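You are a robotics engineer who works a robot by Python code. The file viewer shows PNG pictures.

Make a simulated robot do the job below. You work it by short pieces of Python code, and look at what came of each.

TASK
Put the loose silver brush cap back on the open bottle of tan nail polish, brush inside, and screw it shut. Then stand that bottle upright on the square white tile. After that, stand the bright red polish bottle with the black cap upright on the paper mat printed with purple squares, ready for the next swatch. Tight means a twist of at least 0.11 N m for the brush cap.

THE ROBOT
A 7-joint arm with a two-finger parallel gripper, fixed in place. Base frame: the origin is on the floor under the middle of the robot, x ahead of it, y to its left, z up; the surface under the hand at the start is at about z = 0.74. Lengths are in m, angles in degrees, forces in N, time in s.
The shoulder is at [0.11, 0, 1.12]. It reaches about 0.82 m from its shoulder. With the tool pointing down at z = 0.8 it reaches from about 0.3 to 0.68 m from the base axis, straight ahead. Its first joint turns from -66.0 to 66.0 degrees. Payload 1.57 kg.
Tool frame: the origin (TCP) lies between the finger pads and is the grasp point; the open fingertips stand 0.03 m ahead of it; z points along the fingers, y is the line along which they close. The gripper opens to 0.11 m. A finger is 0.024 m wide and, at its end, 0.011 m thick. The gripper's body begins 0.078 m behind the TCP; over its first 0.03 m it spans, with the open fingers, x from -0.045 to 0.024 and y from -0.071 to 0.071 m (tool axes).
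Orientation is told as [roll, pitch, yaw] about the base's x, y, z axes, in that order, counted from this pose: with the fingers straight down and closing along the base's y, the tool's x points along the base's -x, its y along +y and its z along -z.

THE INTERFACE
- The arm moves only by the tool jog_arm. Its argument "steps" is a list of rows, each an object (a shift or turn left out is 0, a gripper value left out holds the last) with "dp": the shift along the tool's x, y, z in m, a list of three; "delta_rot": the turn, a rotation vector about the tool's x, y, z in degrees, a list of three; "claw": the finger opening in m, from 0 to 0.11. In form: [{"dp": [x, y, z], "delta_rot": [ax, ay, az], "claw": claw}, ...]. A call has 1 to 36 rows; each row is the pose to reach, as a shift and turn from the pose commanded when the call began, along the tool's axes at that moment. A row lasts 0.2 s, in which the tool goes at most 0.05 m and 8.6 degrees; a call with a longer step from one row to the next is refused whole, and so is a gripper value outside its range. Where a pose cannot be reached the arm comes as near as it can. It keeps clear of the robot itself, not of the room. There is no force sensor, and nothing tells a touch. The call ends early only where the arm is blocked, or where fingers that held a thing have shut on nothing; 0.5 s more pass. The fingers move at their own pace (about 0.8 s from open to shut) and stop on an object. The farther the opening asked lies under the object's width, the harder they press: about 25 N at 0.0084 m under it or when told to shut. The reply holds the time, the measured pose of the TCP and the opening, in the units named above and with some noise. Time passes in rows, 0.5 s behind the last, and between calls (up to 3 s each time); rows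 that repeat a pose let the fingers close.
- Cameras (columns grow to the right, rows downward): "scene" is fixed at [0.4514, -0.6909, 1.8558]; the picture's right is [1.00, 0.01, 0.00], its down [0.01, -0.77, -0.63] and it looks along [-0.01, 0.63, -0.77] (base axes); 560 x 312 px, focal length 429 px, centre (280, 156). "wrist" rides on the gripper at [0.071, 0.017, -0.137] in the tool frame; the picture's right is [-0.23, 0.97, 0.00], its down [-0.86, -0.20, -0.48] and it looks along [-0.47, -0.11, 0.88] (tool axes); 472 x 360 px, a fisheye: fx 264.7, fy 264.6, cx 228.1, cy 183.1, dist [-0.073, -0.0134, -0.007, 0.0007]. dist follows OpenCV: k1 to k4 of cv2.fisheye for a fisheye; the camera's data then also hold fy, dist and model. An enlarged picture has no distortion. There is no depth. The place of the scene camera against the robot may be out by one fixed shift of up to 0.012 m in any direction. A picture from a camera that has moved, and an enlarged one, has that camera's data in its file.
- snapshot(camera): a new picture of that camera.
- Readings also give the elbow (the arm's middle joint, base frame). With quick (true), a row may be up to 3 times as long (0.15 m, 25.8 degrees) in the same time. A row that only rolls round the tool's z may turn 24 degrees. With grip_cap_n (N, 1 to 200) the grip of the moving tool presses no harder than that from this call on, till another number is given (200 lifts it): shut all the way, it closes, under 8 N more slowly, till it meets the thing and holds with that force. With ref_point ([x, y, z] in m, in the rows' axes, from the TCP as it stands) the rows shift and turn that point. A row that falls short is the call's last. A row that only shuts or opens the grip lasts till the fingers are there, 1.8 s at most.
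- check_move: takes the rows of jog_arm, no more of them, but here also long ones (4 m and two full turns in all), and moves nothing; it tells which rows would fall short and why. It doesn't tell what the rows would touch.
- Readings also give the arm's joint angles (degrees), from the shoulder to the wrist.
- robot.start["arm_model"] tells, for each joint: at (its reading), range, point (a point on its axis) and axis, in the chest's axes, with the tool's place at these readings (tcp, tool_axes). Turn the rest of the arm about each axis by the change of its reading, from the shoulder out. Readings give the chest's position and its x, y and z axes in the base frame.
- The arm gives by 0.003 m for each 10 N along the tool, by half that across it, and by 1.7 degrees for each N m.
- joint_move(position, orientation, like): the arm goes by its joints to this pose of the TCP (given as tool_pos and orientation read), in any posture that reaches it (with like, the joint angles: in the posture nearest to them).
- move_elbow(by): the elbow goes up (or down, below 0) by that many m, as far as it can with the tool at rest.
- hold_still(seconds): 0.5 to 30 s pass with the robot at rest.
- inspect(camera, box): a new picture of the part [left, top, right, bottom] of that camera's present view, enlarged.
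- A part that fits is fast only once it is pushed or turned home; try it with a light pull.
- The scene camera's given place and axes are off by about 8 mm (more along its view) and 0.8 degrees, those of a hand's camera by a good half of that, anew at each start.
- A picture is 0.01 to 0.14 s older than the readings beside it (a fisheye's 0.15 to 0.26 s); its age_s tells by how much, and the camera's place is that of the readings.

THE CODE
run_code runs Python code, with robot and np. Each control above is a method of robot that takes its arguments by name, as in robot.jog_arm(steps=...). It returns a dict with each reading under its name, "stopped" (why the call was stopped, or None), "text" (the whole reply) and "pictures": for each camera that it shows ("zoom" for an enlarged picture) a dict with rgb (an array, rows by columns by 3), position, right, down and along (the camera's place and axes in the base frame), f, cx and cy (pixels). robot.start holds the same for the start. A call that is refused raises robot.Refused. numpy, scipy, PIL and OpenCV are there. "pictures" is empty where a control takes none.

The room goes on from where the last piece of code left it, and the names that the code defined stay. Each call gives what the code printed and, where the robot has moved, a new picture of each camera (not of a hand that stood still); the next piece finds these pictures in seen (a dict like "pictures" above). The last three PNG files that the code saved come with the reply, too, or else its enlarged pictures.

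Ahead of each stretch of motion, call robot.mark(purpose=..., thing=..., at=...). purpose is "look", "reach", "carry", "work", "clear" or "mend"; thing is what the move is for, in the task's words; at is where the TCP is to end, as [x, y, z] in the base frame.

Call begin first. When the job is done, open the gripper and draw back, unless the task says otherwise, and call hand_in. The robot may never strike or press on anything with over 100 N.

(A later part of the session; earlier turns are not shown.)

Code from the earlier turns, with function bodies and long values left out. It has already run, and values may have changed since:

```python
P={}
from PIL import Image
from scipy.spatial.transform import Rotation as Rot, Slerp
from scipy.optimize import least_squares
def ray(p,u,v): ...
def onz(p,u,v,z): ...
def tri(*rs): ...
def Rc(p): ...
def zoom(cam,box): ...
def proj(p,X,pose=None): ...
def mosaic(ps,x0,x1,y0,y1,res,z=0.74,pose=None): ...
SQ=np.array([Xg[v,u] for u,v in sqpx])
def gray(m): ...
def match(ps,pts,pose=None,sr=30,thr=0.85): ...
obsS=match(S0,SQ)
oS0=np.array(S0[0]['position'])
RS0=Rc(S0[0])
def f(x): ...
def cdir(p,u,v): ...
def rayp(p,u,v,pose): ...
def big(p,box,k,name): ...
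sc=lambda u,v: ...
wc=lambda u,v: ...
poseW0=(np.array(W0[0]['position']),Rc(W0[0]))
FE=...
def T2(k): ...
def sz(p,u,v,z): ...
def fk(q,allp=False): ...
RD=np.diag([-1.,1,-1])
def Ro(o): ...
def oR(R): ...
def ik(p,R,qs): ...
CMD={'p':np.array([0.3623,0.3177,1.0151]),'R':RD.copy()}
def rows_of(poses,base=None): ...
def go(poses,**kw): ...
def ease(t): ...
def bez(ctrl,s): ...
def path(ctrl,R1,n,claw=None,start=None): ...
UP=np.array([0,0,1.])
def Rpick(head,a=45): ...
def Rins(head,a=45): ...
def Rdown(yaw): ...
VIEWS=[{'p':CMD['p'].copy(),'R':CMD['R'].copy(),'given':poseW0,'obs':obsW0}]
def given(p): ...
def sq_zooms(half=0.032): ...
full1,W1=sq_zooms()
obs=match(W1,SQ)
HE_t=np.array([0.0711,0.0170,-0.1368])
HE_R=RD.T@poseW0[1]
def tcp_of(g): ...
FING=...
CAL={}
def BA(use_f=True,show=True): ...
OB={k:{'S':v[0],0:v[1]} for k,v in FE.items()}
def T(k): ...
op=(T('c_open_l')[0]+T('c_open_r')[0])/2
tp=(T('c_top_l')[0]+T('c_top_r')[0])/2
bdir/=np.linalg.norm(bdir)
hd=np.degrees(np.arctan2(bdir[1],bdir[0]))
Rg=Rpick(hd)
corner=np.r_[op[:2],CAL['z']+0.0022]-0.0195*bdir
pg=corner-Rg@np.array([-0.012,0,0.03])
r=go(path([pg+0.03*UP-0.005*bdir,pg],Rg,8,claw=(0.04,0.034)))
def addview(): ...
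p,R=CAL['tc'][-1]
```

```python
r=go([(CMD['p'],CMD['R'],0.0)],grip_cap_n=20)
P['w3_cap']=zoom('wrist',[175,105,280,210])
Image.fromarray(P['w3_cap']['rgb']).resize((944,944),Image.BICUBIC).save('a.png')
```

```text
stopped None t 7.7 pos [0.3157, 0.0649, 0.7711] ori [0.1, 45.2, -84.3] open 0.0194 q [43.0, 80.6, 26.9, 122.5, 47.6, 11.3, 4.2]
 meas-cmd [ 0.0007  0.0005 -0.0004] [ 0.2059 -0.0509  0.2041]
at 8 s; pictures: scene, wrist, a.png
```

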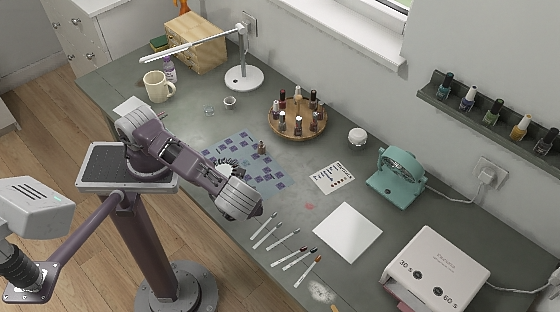

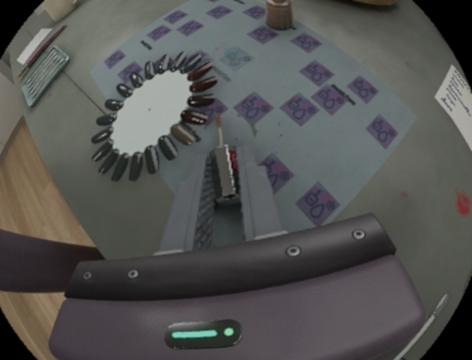

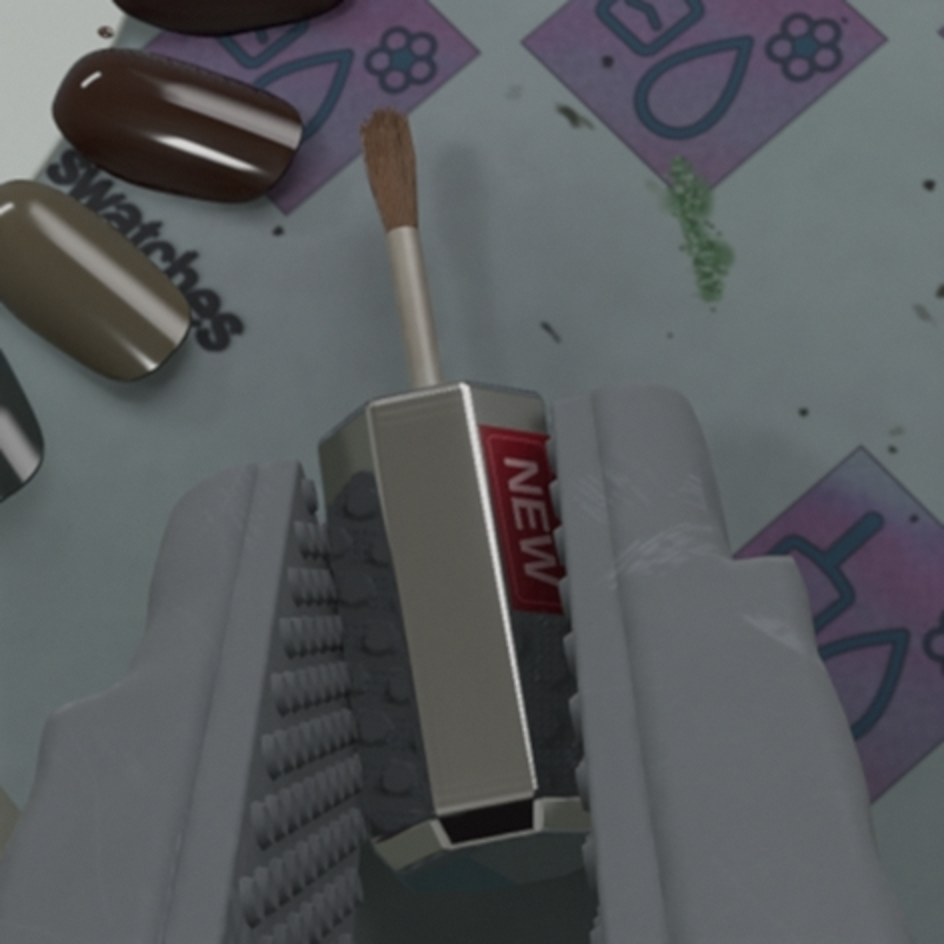

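```python
tipT=np.array([0.0303,0,0.0603]);axT=np.array([0.703,0,0.711]);axT/=np.linalg.norm(axT);openT=np.array([0.0083,0,0.0381])
M=T('mouth')[0];print(M)
Ri=Rins(0,np.degrees(np.arctan2(axT[2],axT[0])));print(Ri@axT)
def path2(ctrl,R1,n,ref=np.zeros(3),r0=0.0,r1=1.0,claw=None,start=None):
    p0,R0=(CMD['p'],CMD['R']) if start is None else start
    sl=Slerp([0,1],Rot.from_matrix([R0,R1]));out=[]
    for i in range(1,n+1):
        t=i/n;R=sl(np.clip(ease(np.clip((t-r0)/(r1-r0),0,1)),0,1)).as_matrix();s=ease(t)
        out.append((bez([p0+R0@ref]+list(ctrl),s)-R@ref,R,None if claw is None else claw[0]+(claw[1]-claw[0])*s))
    return out
def stepsz(ps):
    a=[(CMD['p'],CMD['R'])]+ps
    return max(np.linalg.norm(x[0]-y[0]) for x,y in zip(a[:-1],a[1:])),max(np.degrees(Rot.from_matrix(x[1].T@y[1]).magnitude()) for x,y in zip(a[:-1],a[1:]))
t0=CMD['p']+CMD['R']@tipT
ps=path2([t0+0.13*UP,M+np.array([0.01,-0.03,0.09]),M+0.012*UP],Ri,27,ref=tipT,r0=0.1,r1=0.95)
print(stepsz(ps))
for p,R,_ in ps[::2]: print(p+R@tipT,p+R@np.array([-.012,0,.03]),p+R@CAL['ht'])
print(robot.check_move(steps=rows_of(ps+[(ps[-1][0]-0.06*UP,Ri)]))['text'])
```

```text
[0.3804 0.2476 0.7939]
[-0.  0. -1.]
(np.float64(0.017877990130201766), np.float64(7.974687122303683))
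[0.3089 0.1282 0.7516] [0.3138 0.0771 0.7432] [0.3371 0.0226 0.9262]
[0.3091 0.1285 0.7617] [0.314  0.0774 0.7533] [0.3372 0.0229 0.9364]
[0.3105 0.13   0.7799] [0.317  0.0788 0.773 ] [0.3361 0.03   0.9581]
[0.3143 0.1343 0.8023] [0.3246 0.0833 0.7995] [0.3327 0.0481 0.9885]
[0.3215 0.1427 0.8248] [0.337  0.0931 0.8287] [0.3261 0.0774 1.0201]
[0.3322 0.1556 0.8432] [0.3528 0.1095 0.8559] [0.3152 0.1154 1.0445]
[0.3451 0.1722 0.8545] [0.3692 0.1321 0.8773] [0.2993 0.1572 1.0548]
[0.3582 0.1905 0.8576] [0.3832 0.1586 0.8902] [0.2797 0.1963 1.048 ]
[0.3692 0.2083 0.853 ] [0.3923 0.1856 0.8937] [0.2587 0.2271 1.0258]
[0.3767 0.2235 0.8427] [0.3959 0.2095 0.889 ] [0.2393 0.2474 0.9943]
[0.3804 0.2349 0.8298] [0.395  0.228  0.8793] [0.2235 0.2581 0.9613]
[0.3813 0.2424 0.8176] [0.3921 0.2401 0.8685] [0.2126 0.2626 0.9341]
[0.3808 0.2464 0.809 ] [0.3897 0.2462 0.8602] [0.2071 0.2645 0.9183]
[0.3804 0.2476 0.8059] [0.3892 0.2476 0.8572] [0.2065 0.2656 0.9147]
every row is in reach
at 8 s; pictures: scene, wrist
```

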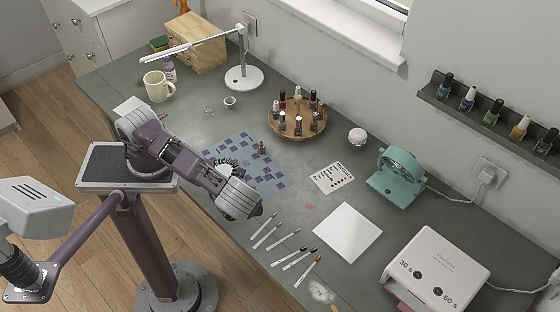

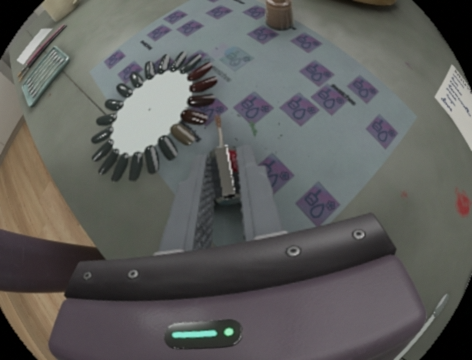

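```python
robot.mark(purpose='carry',thing='silver brush cap',at=[float(v) for v in ps[-1][0]])
r=go(ps)
addview()
P['w4']=zoom('wrist',[175,70,275,170])
P['s4']=zoom('scene',[235,112,290,160])
Image.fromarray(P['w4']['rgb']).resize((944,944),Image.BICUBIC).save('a.png')
Image.fromarray(P['s4']['rgb']).crop((130,0,430,312)).resize((900,936),Image.BICUBIC).save('b.png')
```

```text
stopped None t 13.5 pos [0.3605, 0.2473, 0.8694] ori [0.2, -44.5, -0.3] open 0.0194 q [-50.7, 61.2, 30.0, 127.6, 70.5, -70.5, -5.4]
 meas-cmd [ 0.0009 -0.0003 -0.0007] [ 0.1429  0.1755 -0.1596]
{5: 0.98, 7: 0.95, 8: 0.99, 9: 0.99, 10: 0.99, 11: 0.99, 12: 0.98, 13: 0.99, 14: 0.99, 15: 0.99, 17: 0.96}
he [ 0.0055  0.0011 -0.0037 -0.0029  0.0076  0.0009] sd [0.0004 0.0002 0.0008 0.0011 0.001  0.0015] 
z 0.7389 0.0005 fd [-0.0014  0.0003 -0.0004] rms 0.25 fing [-0.6 -1.3 -0.3 -0.4 -0.9 -0.1 -0.   0.2  0.  -0.1  1.3  0.2]
view noise
 [[-0.0001 -0.0005 -0.0007 -0.0006 -0.0004 -0.0013]
 [-0.0007 -0.0002 -0.0001  0.002  -0.0007  0.0009]
 [ 0.001  -0.0003  0.0001  0.0001 -0.0006 -0.0005]
 [-0.0002  0.001   0.0007 -0.0001 -0.002   0.0004]]
view 3 tcp-cmd [-0.     -0.001  -0.0015] [ 0.2105  0.1751 -0.3672]
at 14 s; pictures: scene, wrist, a.png, b.png
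```

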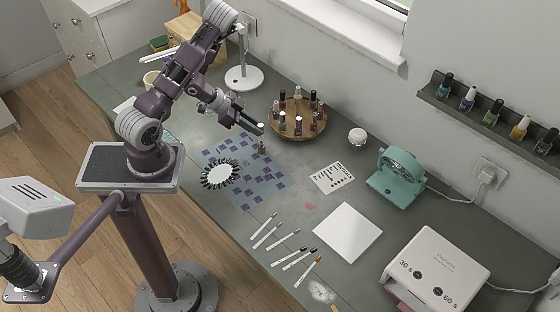

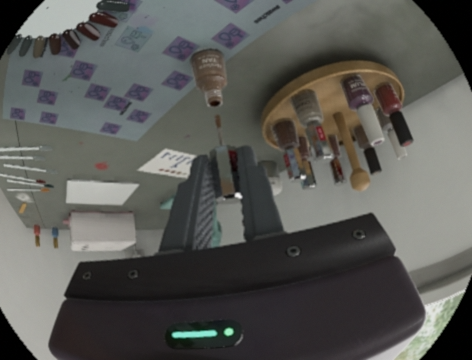

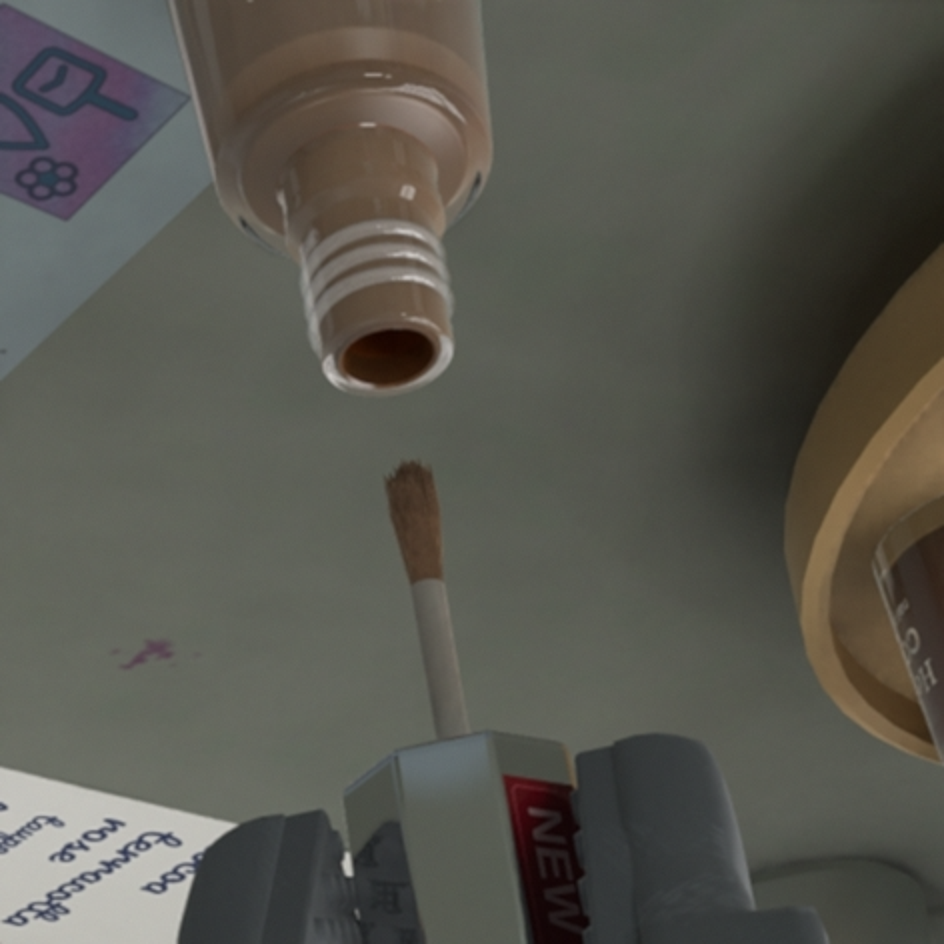

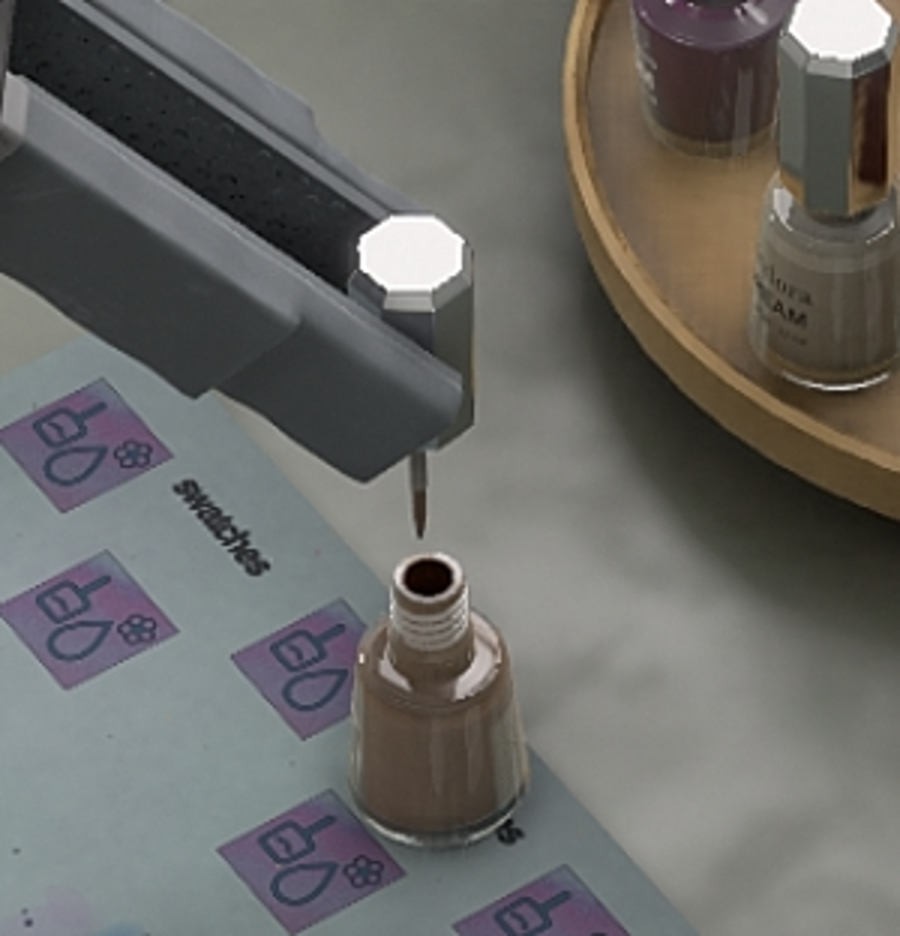

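```python
w4=lambda u,v:cdir(P['w4'],u/2,v/2); s4=lambda u,v:cdir(P['s4'],130+u/3,v/3)
OB['mouth'][3]=w4(388,357)
OB['tip4']={3:w4(409,462),'S':s4(420,539)};OB['root4']={3:w4(428,575),'S':s4(419,484)};OB['mouth4']={3:w4(388,357),'S':s4(428.5,577)}
for k in ('mouth','mouth4','tip4','root4'): print(k,T(k))
def onplane(pose,d,axis,val):
    o=pose[0];d=pose[1]@d;return o+d*(val-o[axis])/d[axis]
print('cap top',onplane(CAL['pS'],s4(412,253),1,T('root4')[0][1]))
print('cap flat open edge',onplane(CAL['poses'][3],w4(445,741),0,T('root4')[0][0]-0.0097))
P['w4_bot']=zoom('wrist',[175,40,245,110])
P['w4_red']=zoom('wrist',[335,65,425,155])
P['w4_tile']=zoom('wrist',[60,150,145,235])
```

```text
mouth (array([0.3815, 0.2467, 0.7931]), [0.0001, 0.0002, 0.0001, 0.0])
mouth4 (array([0.3815, 0.2468, 0.7932]), [0.0001, 0.0001])
tip4 (array([0.3807, 0.2466, 0.8042]), [0.0007, 0.0007])
root4 (array([0.3806, 0.2471, 0.8165]), [0.0002, 0.0002])
cap top [0.3813 0.2471 0.8734]
cap flat open edge [0.3709 0.247  0.8369]
at 14 s; pictures: 122_zoom.png, 123_zoom.png, 124_zoom.png
```

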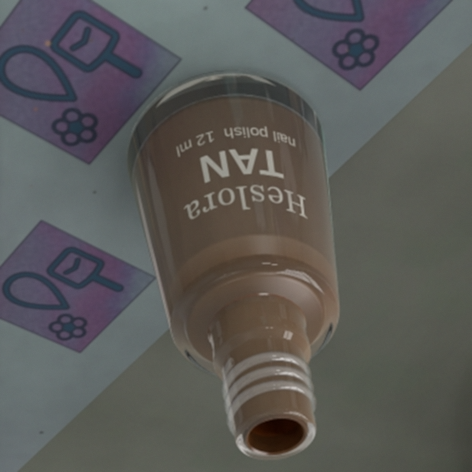

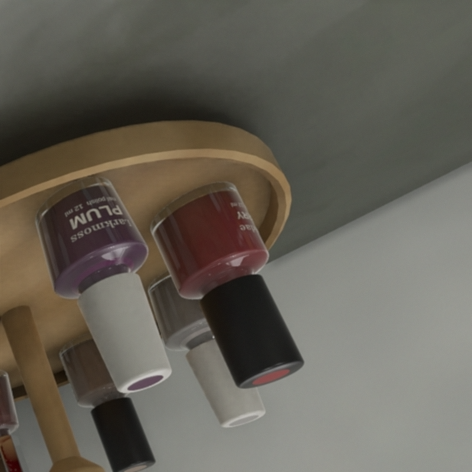

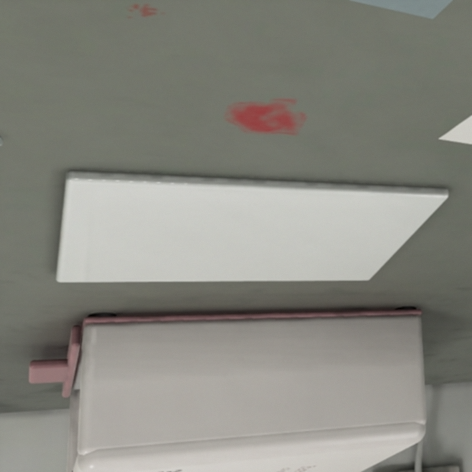

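```python
p3=CAL['poses'][3]
print('neck base',onplane(p3,cdir(P['w4_bot'],258,294),0,0.3815-0.0072),'base',onplane(p3,cdir(P['w4_bot'],225,72),2,CAL['z']))
OB['red']={3:cdir(P['w4_red'],270,376),'S':cdir(P['s_red'],250.5,77)};OB['white'][3]=cdir(P['w4_red'],145,382)
print('red',T('red'),'white',T('white'))
for i,(a,b) in enumerate([((279,128),(449,194)),((375,204),(370,280)),((294,286),(57,281)),((198,201),(66,179))]):
    OB['t%d'%i]={'S':cdir(P['s_tile'],*a),3:cdir(P['w4_tile'],*b)};print(T('t%d'%i))
p1=CMD['p']+np.array([0.0006,-0.0002,-0.041])
robot.mark(purpose='carry',thing='silver brush cap',at=[float(v) for v in p1-0.014*UP])
r=go(path([p1+0.036*UP,p1+0.02*UP,p1],Ri,10))
def views(name,wb=[175,100,275,200],sb=[235,117,290,165]):
    P['w'+name]=zoom('wrist',wb);P['s'+name]=zoom('scene',sb)
    Image.fromarray(P['w'+name]['rgb']).resize((944,944),Image.BICUBIC).save('a.png')
    Image.fromarray(P['s'+name]['rgb']).crop((130,0,430,312)).resize((900,936),Image.BICUBIC).save('b.png')
addview();views('5')
```

```text
neck base [0.3743 0.2486 0.7734] base [0.3669 0.2503 0.7389]
red (array([0.4514, 0.4484, 0.8368]), [0.0004, 0.0004]) white (array([0.4282, 0.3929, 0.8364]), [0.0005, 0.0003, 0.0003])
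(array([0.6481, 0.0451, 0.7429]), [0.0004, 0.0004])
(array([ 0.7537, -0.0613,  0.7438]), [0.0003, 0.0003])
(array([ 0.6474, -0.1671,  0.7435]), [0.0003, 0.0003])
(array([ 0.5421, -0.0608,  0.7438]), [0.0009, 0.0009])
stopped None t 15.8 pos [0.3604, 0.247, 0.8277] ori [0.2, -44.6, 0.0] open 0.0194 q [-51.5, 69.4, 28.3, 124.6, 65.5, -73.1, -1.6]
 meas-cmd [ 0.0002 -0.0004 -0.0014] [0.1423 0.0758 0.1405]
{0: 0.97, 2: 0.97, 5: 0.97, 7: 0.95, 8: 0.98, 9: 0.98, 10: 0.98, 11: 0.98, 12: 0.97, 13: 0.99, 14: 0.98, 15: 0.98, 17: 0.94}
he [ 0.006   0.0011 -0.0035 -0.0033  0.0078  0.0001] sd [0.0004 0.0002 0.0007 0.001  0.001  0.0012] 
z 0.7396 0.0004 fd [-0.001   0.0003 -0.0003] rms 0.26 fing [-0.6 -1.4 -0.3 -0.2 -0.7 -0.1  0.1  0.2  0.  -0.   1.5  0.2]
view noise
 [[ 0.     -0.0005 -0.0007 -0.0005 -0.0004 -0.0012]
 [-0.0007 -0.0001 -0.0001  0.0023 -0.0005  0.0009]
 [ 0.0009 -0.0003  0.0003  0.0004 -0.0004 -0.0006]
 [ 0.      0.0011  0.0013  0.0002 -0.002   0.0006]
 [-0.0002 -0.0002 -0.0008 -0.0007 -0.0006  0.0001]]
view 4 tcp-cmd [-0.0002 -0.001  -0.0017] [0.2623 0.0971 0.182 ]
at 18 s; pictures: scene, wrist, a.png, b.png
```

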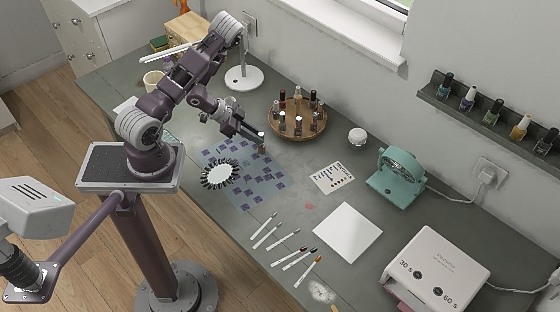

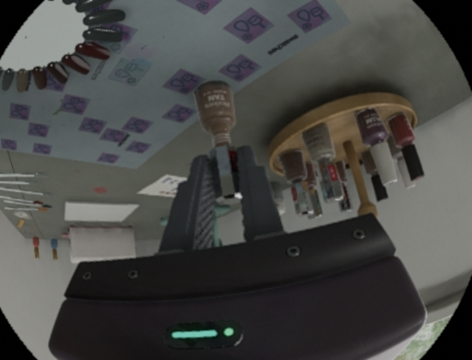

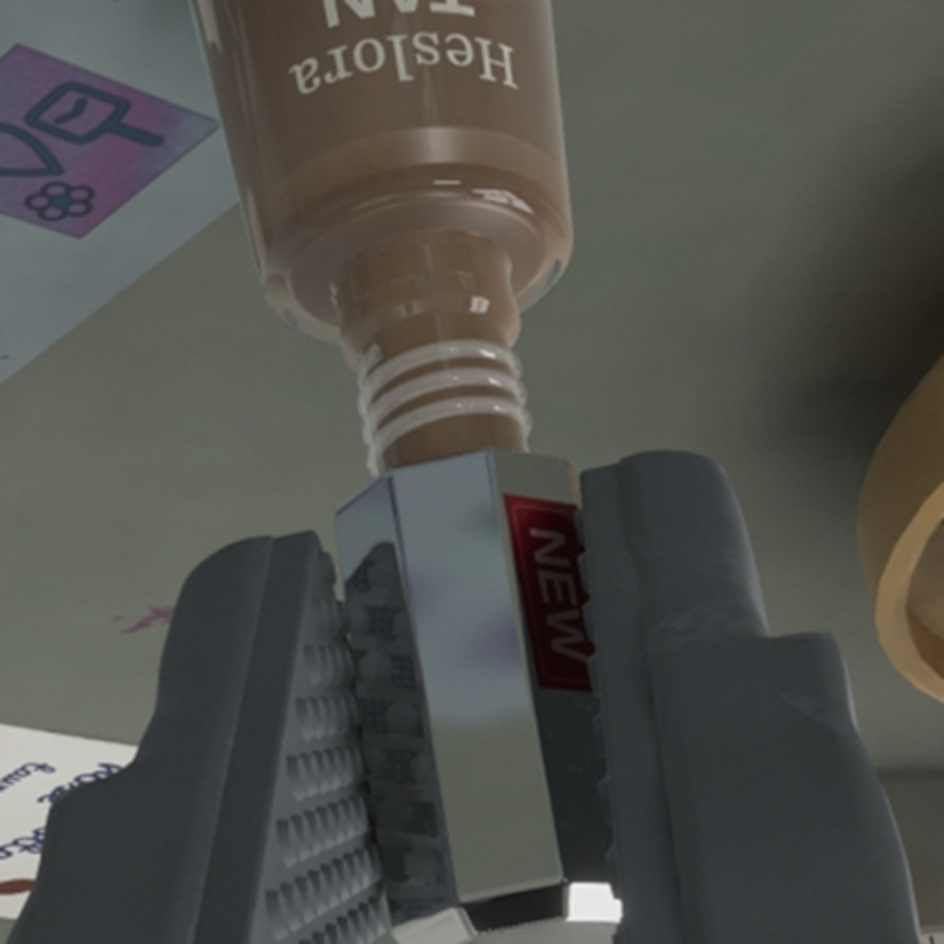

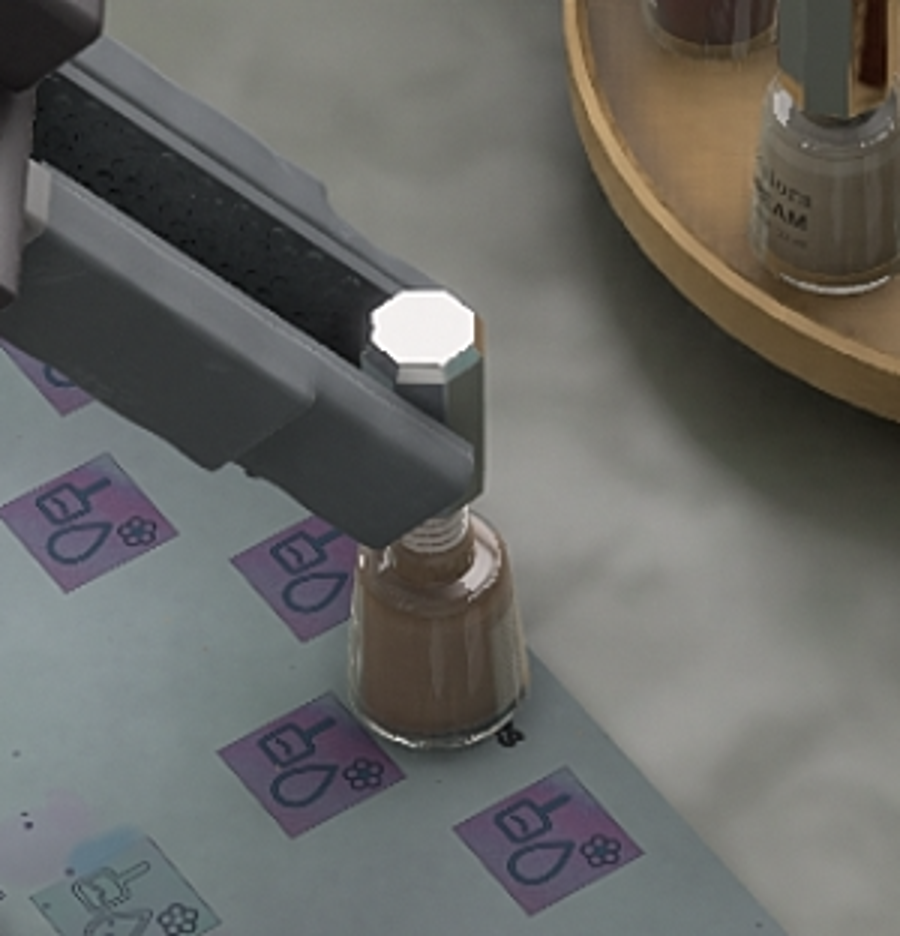

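```python
M=T('mouth')[0];print('mouth',M)
sN=lambda n,u,v:cdir(P['s'+n],130+u/3,v/3); wN=lambda n,u,v:cdir(P['w'+n],u/2,v/2)
ct=onplane(CAL['pS'],sN('5',422,327),1,M[1]);print('cap top',ct)
print('rim',onplane(CAL['poses'][4],wN('5',441,460),0,ct[0]-0.0097),'flat top',onplane(CAL['poses'][4],wN('5',510,891),0,ct[0]-0.0097))
cr=T('cream')[0];b1=onplane(CAL['pS'],sN('5',838,294),1,cr[1]-0.015);b0=onplane(CAL['pS'],sN('5',440,750),1,M[1]-0.015)
print(cr,b1,b0,'closed height',cr[2]-b1[2]+(b0[2]-CAL['z']))
```

```text
mouth [0.3811 0.2469 0.7936]
cap top [0.3813 0.2469 0.8325]
rim [0.3716 0.2468 0.7953] flat top [0.3716 0.2464 0.8299]
[0.4501 0.3379 0.8367] [0.4509 0.3229 0.759 ] [0.3821 0.2319 0.7393] closed height 0.07734039547354354
at 18 s; pictures: none, as the robot has not moved
```

```python
p1=CMD['p']+np.array([-0.0001,0.0001,-0.013])
robot.mark(purpose='carry',thing='silver brush cap',at=[float(v) for v in p1])
r=go(path([p1],Ri,6))
addview();views('6')
```

```text
stopped None t 19.8 pos [0.3612, 0.2466, 0.8161] ori [0.2, -44.7, 0.0] open 0.0194 q [-52.0, 71.6, 27.6, 123.4, 64.4, -73.6, -0.7]
 meas-cmd [ 0.0011 -0.0009  0.    ] [ 0.1422 -0.0242  0.1406]
{0: 0.99, 2: 0.97, 5: 0.99, 7: 0.97, 8: 0.99, 9: 0.97, 10: 0.99, 11: 0.99, 12: 0.98, 13: 0.99, 14: 0.98, 17: 0.95}
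he [ 0.0061  0.001  -0.0034 -0.0034  0.0078  0.0007] sd [0.0003 0.0002 0.0006 0.0009 0.0009 0.0011] 
z 0.7397 0.0004 fd [-0.0009  0.0003 -0.0002] rms 0.27 fing [-0.6 -1.3 -0.2 -0.2 -0.8 -0.1  0.1  0.2  0.   0.   1.4  0.2]
view noise
 [[ 0.0001 -0.0005 -0.0007 -0.0006 -0.0005 -0.001 ]
 [-0.0008 -0.0001 -0.0001  0.0024 -0.0006  0.001 ]
 [ 0.0009 -0.0002  0.0003  0.0006 -0.0005 -0.0004]
 [ 0.0001  0.0011  0.0015 -0.0002 -0.002   0.0006]
 [-0.0001 -0.0002 -0.0007 -0.0011 -0.0005  0.    ]
 [-0.0002 -0.     -0.0003  0.0014 -0.0002 -0.0002]]
view 5 tcp-cmd [ 0.0005 -0.0006 -0.0005] [ 0.1272 -0.0465  0.153 ]
at 20 s; pictures: scene, wrist, a.png, b.png
```

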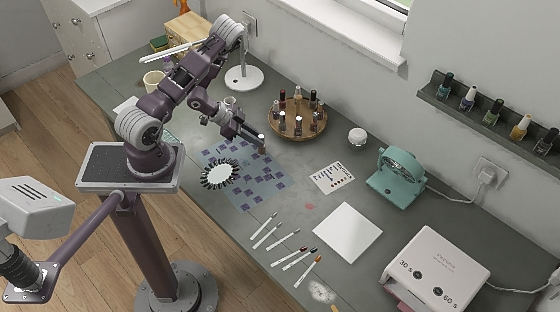

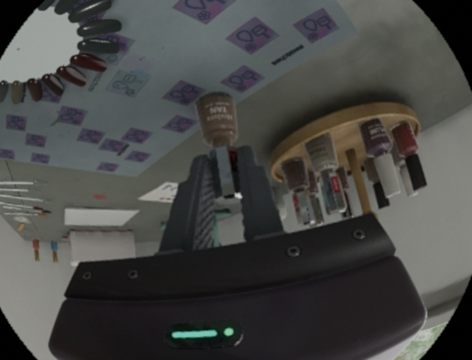

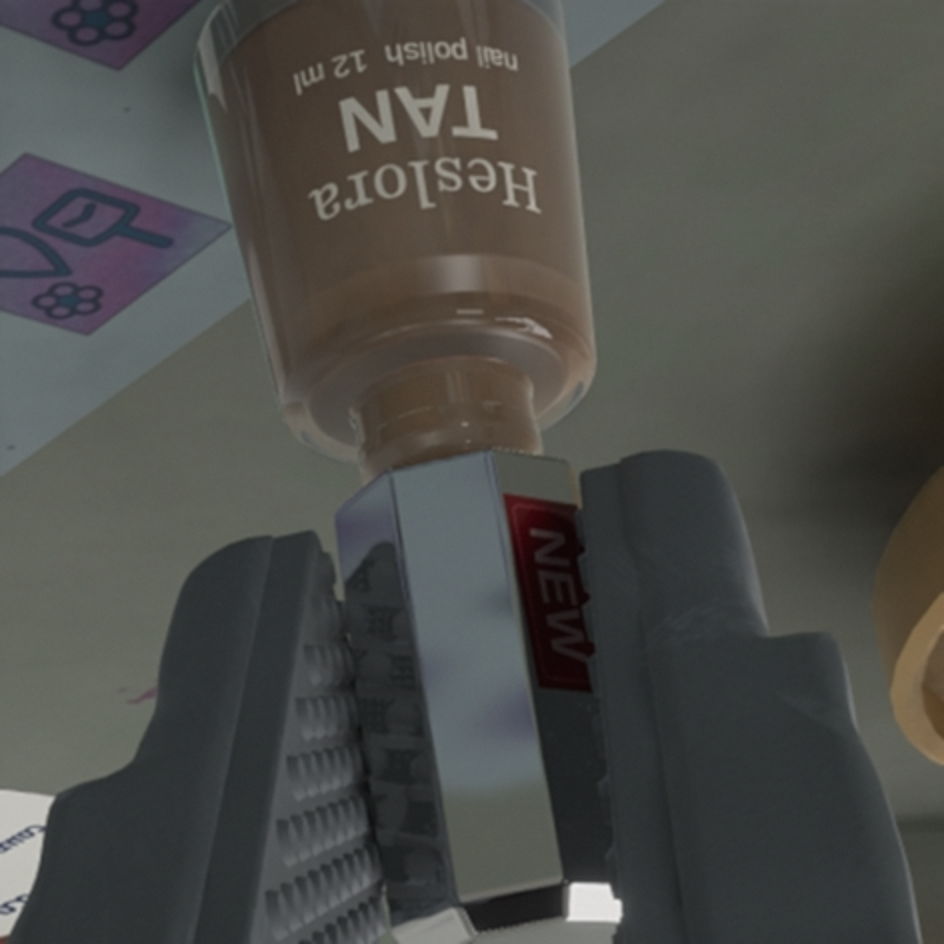

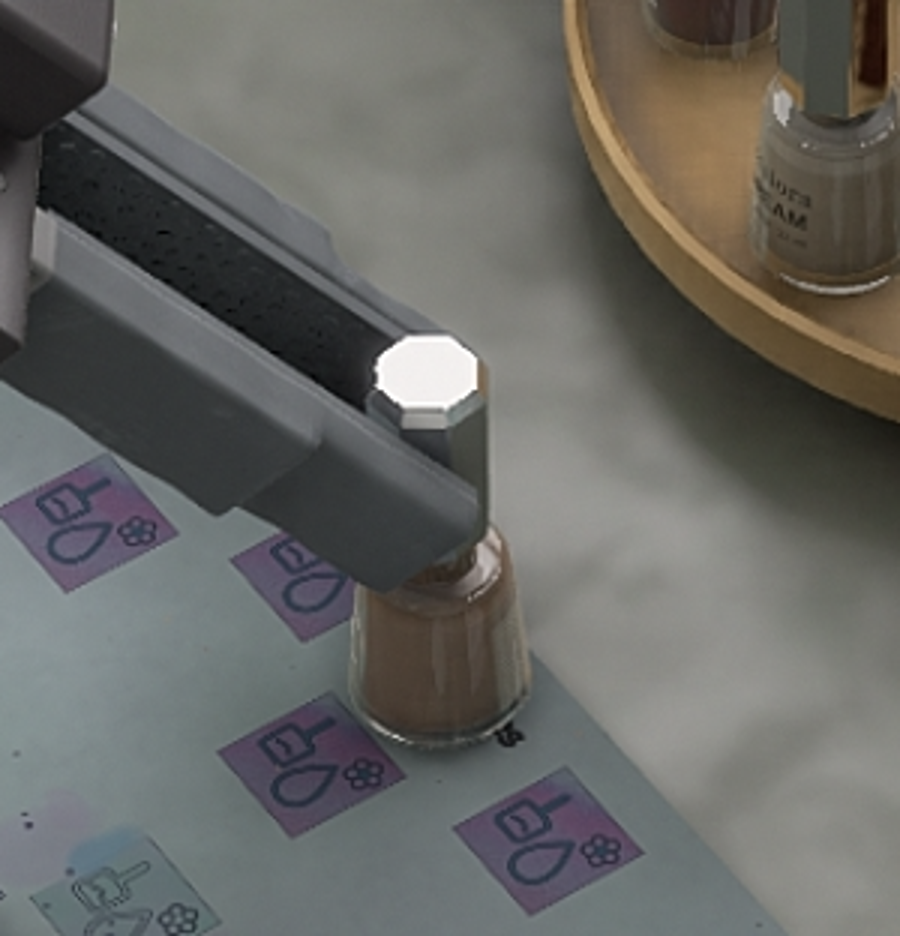

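```python
ct=onplane(CAL['pS'],sN('6',427,372),1,T('mouth')[0][1]+0.0002);print('cap top',ct,T('mouth')[0])
print('rim',onplane(CAL['poses'][5],wN('6',441,461),0,ct[0]-0.0097))
pc=np.array([0.3814,0.2472,0.8175])
for y0 in (90,135,180):
    seq=[(CMD['p']*(1-s)+pc*s,Ro([0,-44.7*(1-s),y0*s])) for s in (.25,.5,.75,1)]+[(pc,Rdown(y0-20*i)) for i in range(1,24)]
    print(y0,robot.check_move(steps=rows_of(seq))['text'][:600])
```

```text
cap top [0.3818 0.2471 0.8211] [0.3811 0.2469 0.7937]
rim [0.3721 0.2473 0.7836]
90 would fall short: row 18 (row 18: joint 1, 7 at its end (1 is at the shoulder); short by 0.002 m and 333.0 degrees; another posture of the arm reaches the last pose)
135 would fall short: row 20 (row 20: joint 1, 7 at its end (1 is at the shoulder); short by 0.002 m and 325.0 degrees; another posture of the arm reaches the last pose)
180 would fall short: row 22, 23 (row 22: joint 1, 7 at its end (1 is at the shoulder); short by 0.002 m and 7.0 degrees; another posture of the arm reaches the last pose)
at 20 s; pictures: scene, wrist
```

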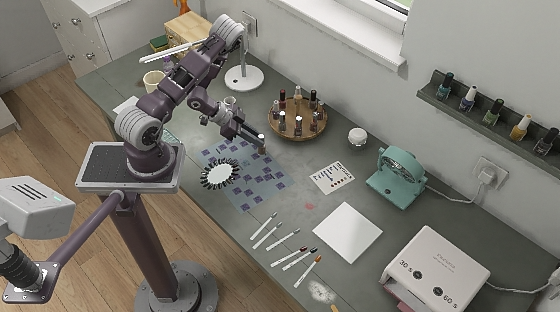

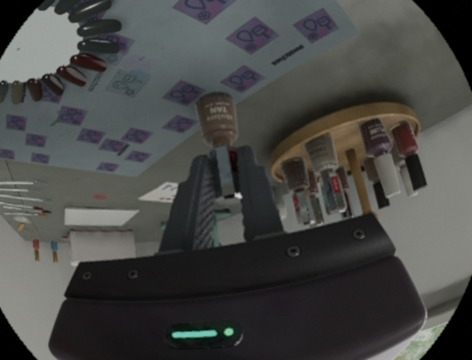

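```python
piv=np.array([0.3814,0.2471,0.803]);pT0=CMD['R'].T@(piv-CMD['p']);pT1=np.array([0,0,0.8175-0.803]);pit0=oR(CMD['R'])[1]
ps=[(CMD['p'],CMD['R'],0.042)]
tl=[1.5,5,10,16,22,28,33.5,38,41.5,43.7,-pit0];yw=[0.3,1.5,4,8,13,19,25.3,32.3,39.8,47.8,56]
for a,y in zip(tl,yw):
    s=a/-pit0;R=Ro([0,pit0+a,y]);ps.append((piv-R@(pT0*(1-s)+pT1*s),R,0.042))
pc=ps[-1][0].copy()
for y,c in zip([68,84,103,123,142,158,170,177,180],[.042,.042,.042,.042,.042,.042,.034,.034,.034]): ps.append((pc,Rdown(y),c))
print(pc,stepsz(ps[:12]),robot.check_move(steps=rows_of(ps))['text'])
robot.mark(purpose='reach',thing='silver brush cap',at=[float(v) for v in pc])
try:
    r=go(ps)
    addview();views('7',wb=[165,100,295,230])
except robot.Refused as e: print('refused',e)
```

```text
[0.3814 0.2471 0.8175] (np.float64(0.0033310305107743065), np.float64(8.483341870563338)) every row is in reach
stopped None t 25.6 pos [0.3818, 0.2459, 0.817] ori [0.2, -0.2, 179.8] open 0.0343 q [-47.6, 55.1, 2.4, 115.9, -12.2, 9.5, -118.8]
 meas-cmd [ 0.0004 -0.0012 -0.0005] [-0.1997  0.2003 -0.1997]
{4: 0.98, 8: 0.98, 9: 0.98, 10: 0.98, 11: 0.98, 12: 0.98, 13: 0.98, 14: 0.98, 15: 0.98}
he [ 0.0061  0.0012 -0.0038 -0.0022  0.0074  0.0015] sd [0.0003 0.0002 0.0006 0.0008 0.0009 0.001 ] 
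z 0.74 0.0004 fd [-0.0009  0.0004 -0.0001] rms 0.48 fing [-0.7 -1.1 -0.3 -0.7 -0.9  0.  -0.3  0.4 -0.  -0.2  1.4  0.2]
view noise
 [[-0.0001 -0.0003 -0.0009 -0.0019 -0.0001  0.0041]
 [-0.0007 -0.0001 -0.0002  0.0014 -0.0019  0.0057]
 [ 0.0009 -0.0002  0.0002 -0.0004 -0.0017  0.0043]
 [ 0.0001  0.0013  0.0016 -0.0023 -0.0019  0.0042]
 [-0.0001 -0.0001 -0.0006 -0.0031 -0.0009  0.0037]
 [-0.0002  0.0001 -0.0002 -0.0005 -0.0006  0.0034]
 [ 0.0002 -0.0006 -0.0001 -0.0034 -0.0025 -0.0256]]
view 6 tcp-cmd [ 0.0004  0.0005 -0.0004] [-0.3854  0.0387 -1.6226]
at 26 s; pictures: scene, wrist, a.png, b.png
```

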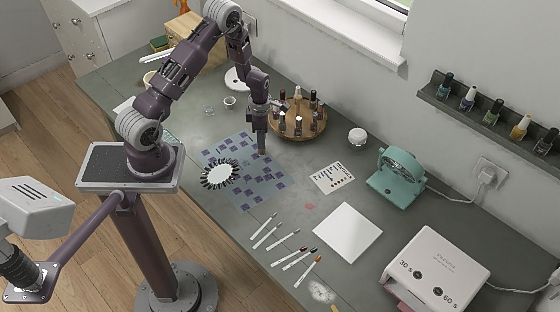

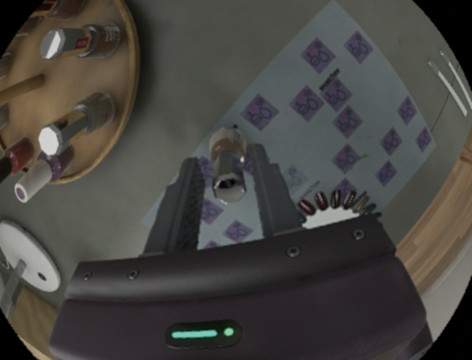

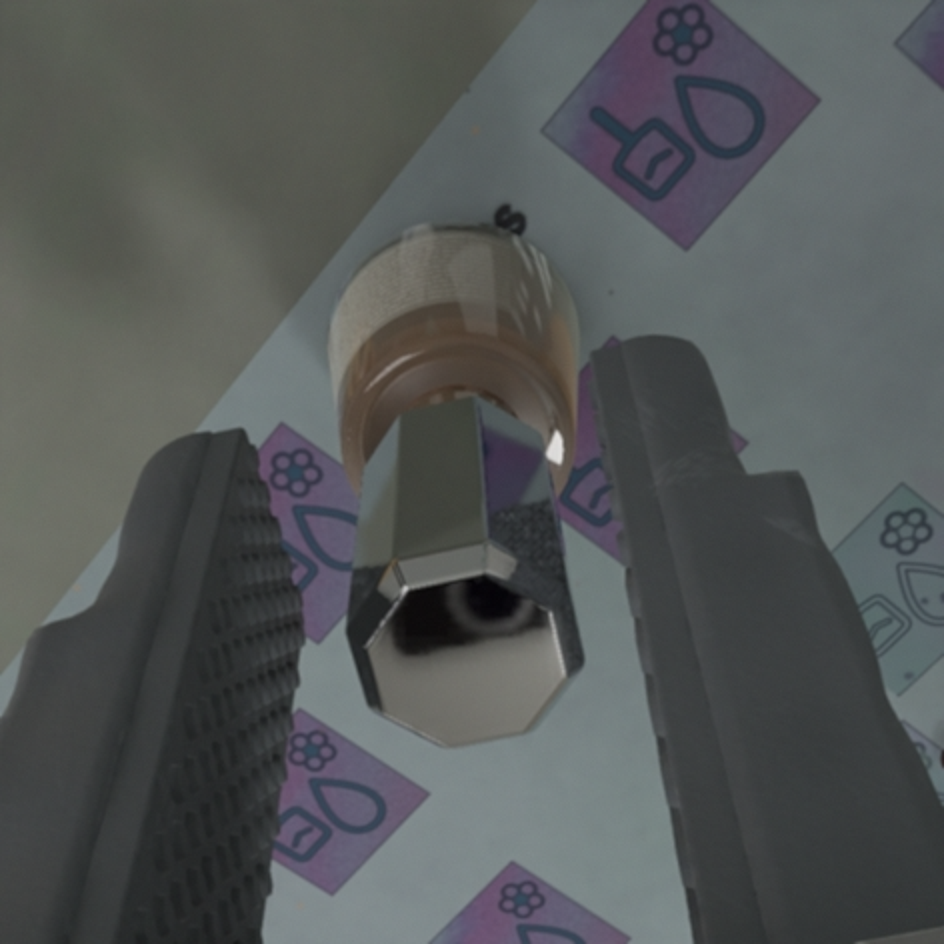

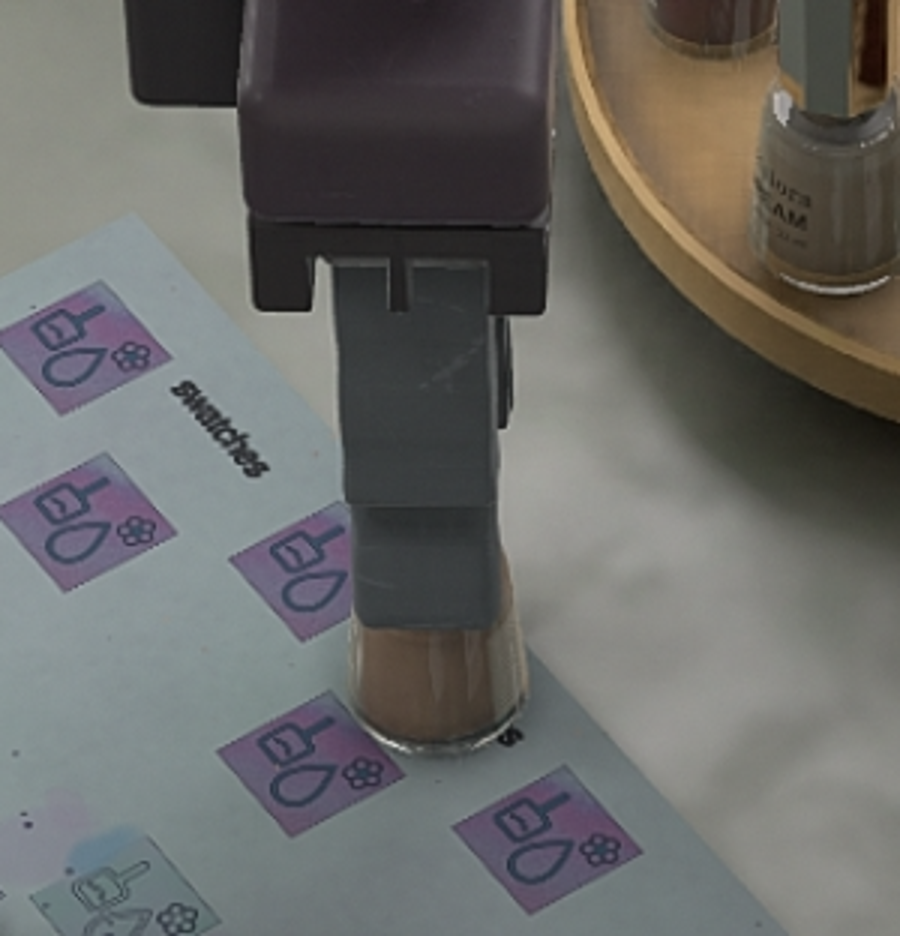

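```python
VIEWS.pop();BA(show=False);addview()
P['w7']=zoom('wrist',[165,100,295,230])
p,R=CAL['tc'][-1];print('tcp',p)
pts=[onplane(CAL['poses'][-1],wN('7',*uv),2,0.8211) for uv in [(407,590),(482,574),(545,607),(568,675),(528,731),(446,745),(382,710),(364,647)]]
print(np.mean(pts,0),R.T@(np.mean(pts,0)-p),T('mouth')[0])
Image.fromarray(P['w7']['rgb']).resize((944,944),Image.BICUBIC).save('a.png')
```

```text
{4: 0.98, 8: 0.98, 9: 0.98, 10: 0.98, 11: 0.98, 12: 0.98, 13: 0.97, 14: 0.98, 15: 0.98}
he [ 0.0061  0.0012 -0.0038 -0.0022  0.0074  0.0015] sd [0.0003 0.0002 0.0006 0.0008 0.0009 0.001 ] 
z 0.74 0.0004 fd [-0.0009  0.0004 -0.0001] rms 0.47 fing [-0.7 -1.1 -0.3 -0.7 -0.9  0.  -0.3  0.4 -0.  -0.2  1.4  0.2]
view noise
 [[-0.0001 -0.0003 -0.0009 -0.002  -0.0001  0.004 ]
 [-0.0007 -0.0001 -0.0002  0.0014 -0.0018  0.0057]
 [ 0.0009 -0.0002  0.0002 -0.0004 -0.0016  0.0043]
 [ 0.0002  0.0013  0.0016 -0.0023 -0.0019  0.0042]
 [-0.0001 -0.0001 -0.0006 -0.0031 -0.0008  0.0037]
 [-0.0002  0.0001 -0.0002 -0.0005 -0.0006  0.0034]
 [ 0.0002 -0.0006 -0.     -0.0036 -0.0024 -0.0255]]
view 6 tcp-cmd [ 0.0004  0.0005 -0.0004] [-0.3977  0.0458 -1.6172]
tcp [0.3818 0.2476 0.8171]
[0.3803 0.2457 0.8211] [-0.0014  0.002  -0.0039] [0.3806 0.2471 0.794 ]
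at 26 s; pictures: a.png
```

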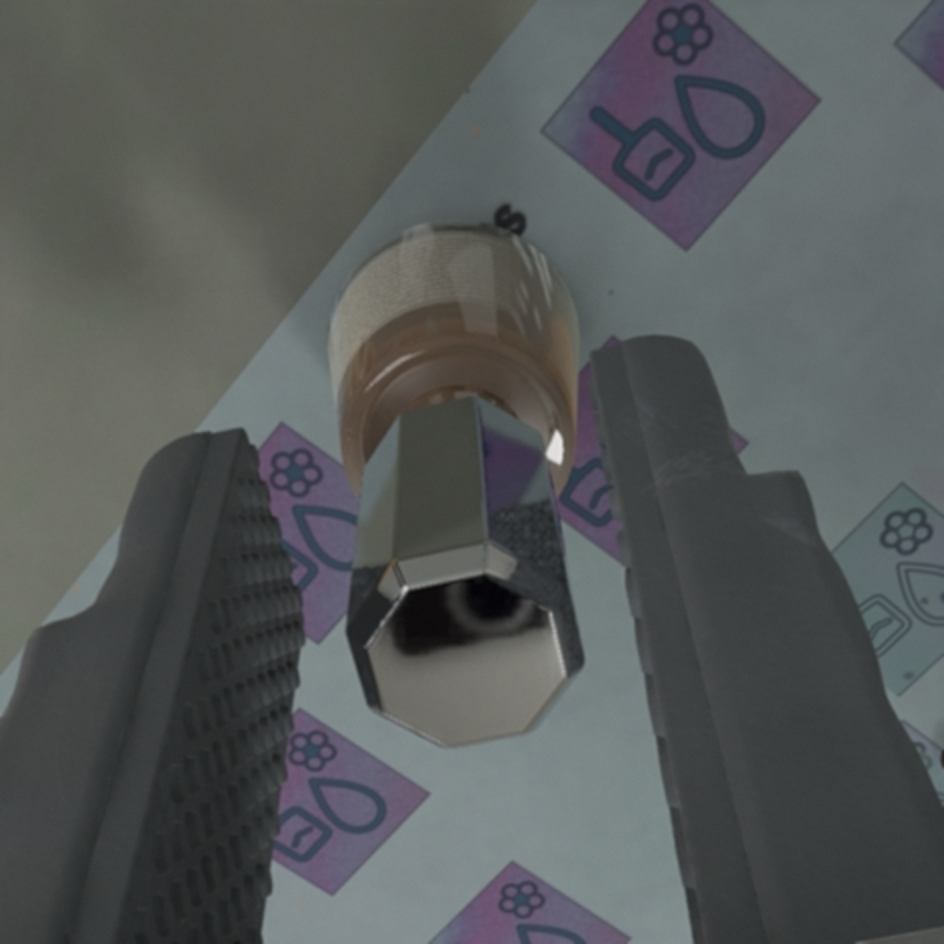

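```python
V7=VIEWS.pop();BA(show=False)
def pnp(obs,pose0):
    ks=list(obs);d=np.array([obs[k][0] for k in ks]);w=np.array([1 if obs[k][1]>0.96 else .3 for k in ks])[:,None]
    def f(x):
        c=(CAL['pts'][ks]-pose0[0]-x[:3])@(Rot.from_rotvec(x[3:]).as_matrix()@pose0[1]);return np.r_[(w*(c-d*np.linalg.norm(c,axis=1)[:,None])/1e-4).ravel(),x[:3]/0.005,x[3:]/0.02]
    s=least_squares(f,np.zeros(6),x_scale=1e-3);o,Rm=pose0[0]+s.x[:3],Rot.from_rotvec(s.x[3:]).as_matrix()@pose0[1]
    R=Rm@CAL['hR'].T;return (o,Rm),(o-R@CAL['ht'],R),np.std(s.fun)
def campose(g):
    p,R=tcp_of(g);return p+R@CAL['ht'],R@CAL['hR']
c7,t7,e=pnp(V7['obs'],campose(V7['given']));print(t7[0],oR(t7[1]),e)
pts=np.array([onplane(c7,wN('7',*uv),2,0.8211) for uv in [(407,590),(482,574),(545,607),(568,675),(528,731),(446,745),(382,710),(364,647)]])
print('top',pts.mean(0),'mouth',T('mouth')[0]);print(pts-pts.mean(0))
print('rim flat',onplane(c7,wN('7',437,406),2,0.7838),'top flat',onplane(c7,wN('7',441,552),2,0.8185))
print('base',[onplane(c7,wN('7',*uv),2,0.7405) for uv in [(450,226),(329,350),(578,330)]])
```

```text
[0.3833 0.247  0.8171] [  0.2876  -0.1935 177.8185] 0.46457393898195876
top [0.3818 0.2451 0.8211] mouth [0.3811 0.2469 0.7937]
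[[ 0.0082  0.003  -0.    ]
 [ 0.008  -0.0036 -0.    ]
 [ 0.0034 -0.0081 -0.    ]
 [-0.0038 -0.0084 -0.    ]
 [-0.0086 -0.0036 -0.    ]
 [-0.0081  0.004  -0.    ]
 [-0.0029  0.0085 -0.    ]
 [ 0.0038  0.0082 -0.    ]]
rim flat [0.3908 0.2451 0.7838] top flat [0.3915 0.2447 0.8185]
base [array([0.3961, 0.2418, 0.7405]), array([0.3846, 0.261 , 0.7405]), array([0.3788, 0.2297, 0.7405])]
at 26 s; pictures: none, as the robot has not moved
```

```python
pc=CMD['p']+np.array([-0.0009,-0.0015,-0.001])
robot.mark(purpose='reach',thing='silver brush cap',at=[float(v) for v in pc])
r=go([(pc,Rdown(180),0.030),(pc,Rdown(180),0.0)],grip_cap_n=200)
def state(tag):
    full,W=sq_zooms();g=given(W[0]);obs=match(W,CAL['pts'],campose(g),sr=18,thr=0.9)
    c,t,e=pnp(obs,campose(g));ST[tag]=dict(c=c,t=t,obs=obs,cmd=(CMD['p'].copy(),CMD['R'].copy()),W=W,full=full)
    print(tag,'n',len(obs),'rms %.2f'%e,'tcp',t[0],'ori',oR(t[1]),'vis-cmd',t[0]-CMD['p'],np.degrees(Rot.from_matrix(t[1]@CMD['R'].T).as_rotvec()))
ST={}
state('8');views('8',wb=[175,110,285,220])
```

```text
stopped None t 26.5 pos [0.3818, 0.2447, 0.816] ori [0.2, -0.1, 179.8] open 0.0194 q [-47.4, 55.2, 2.3, 116.2, -12.3, 9.0, -119.0]
 meas-cmd [ 0.0013 -0.0009 -0.0005] [-0.1998  0.1003 -0.1998]
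8 n 11 rms 0.35 tcp [0.3829 0.2446 0.8164] ori [  0.0466  -0.2366 179.6562] vis-cmd [ 0.0024 -0.001  -0.0001] [-0.0459  0.2368 -0.3437]
at 27 s; pictures: scene, wrist, a.png, b.png
```

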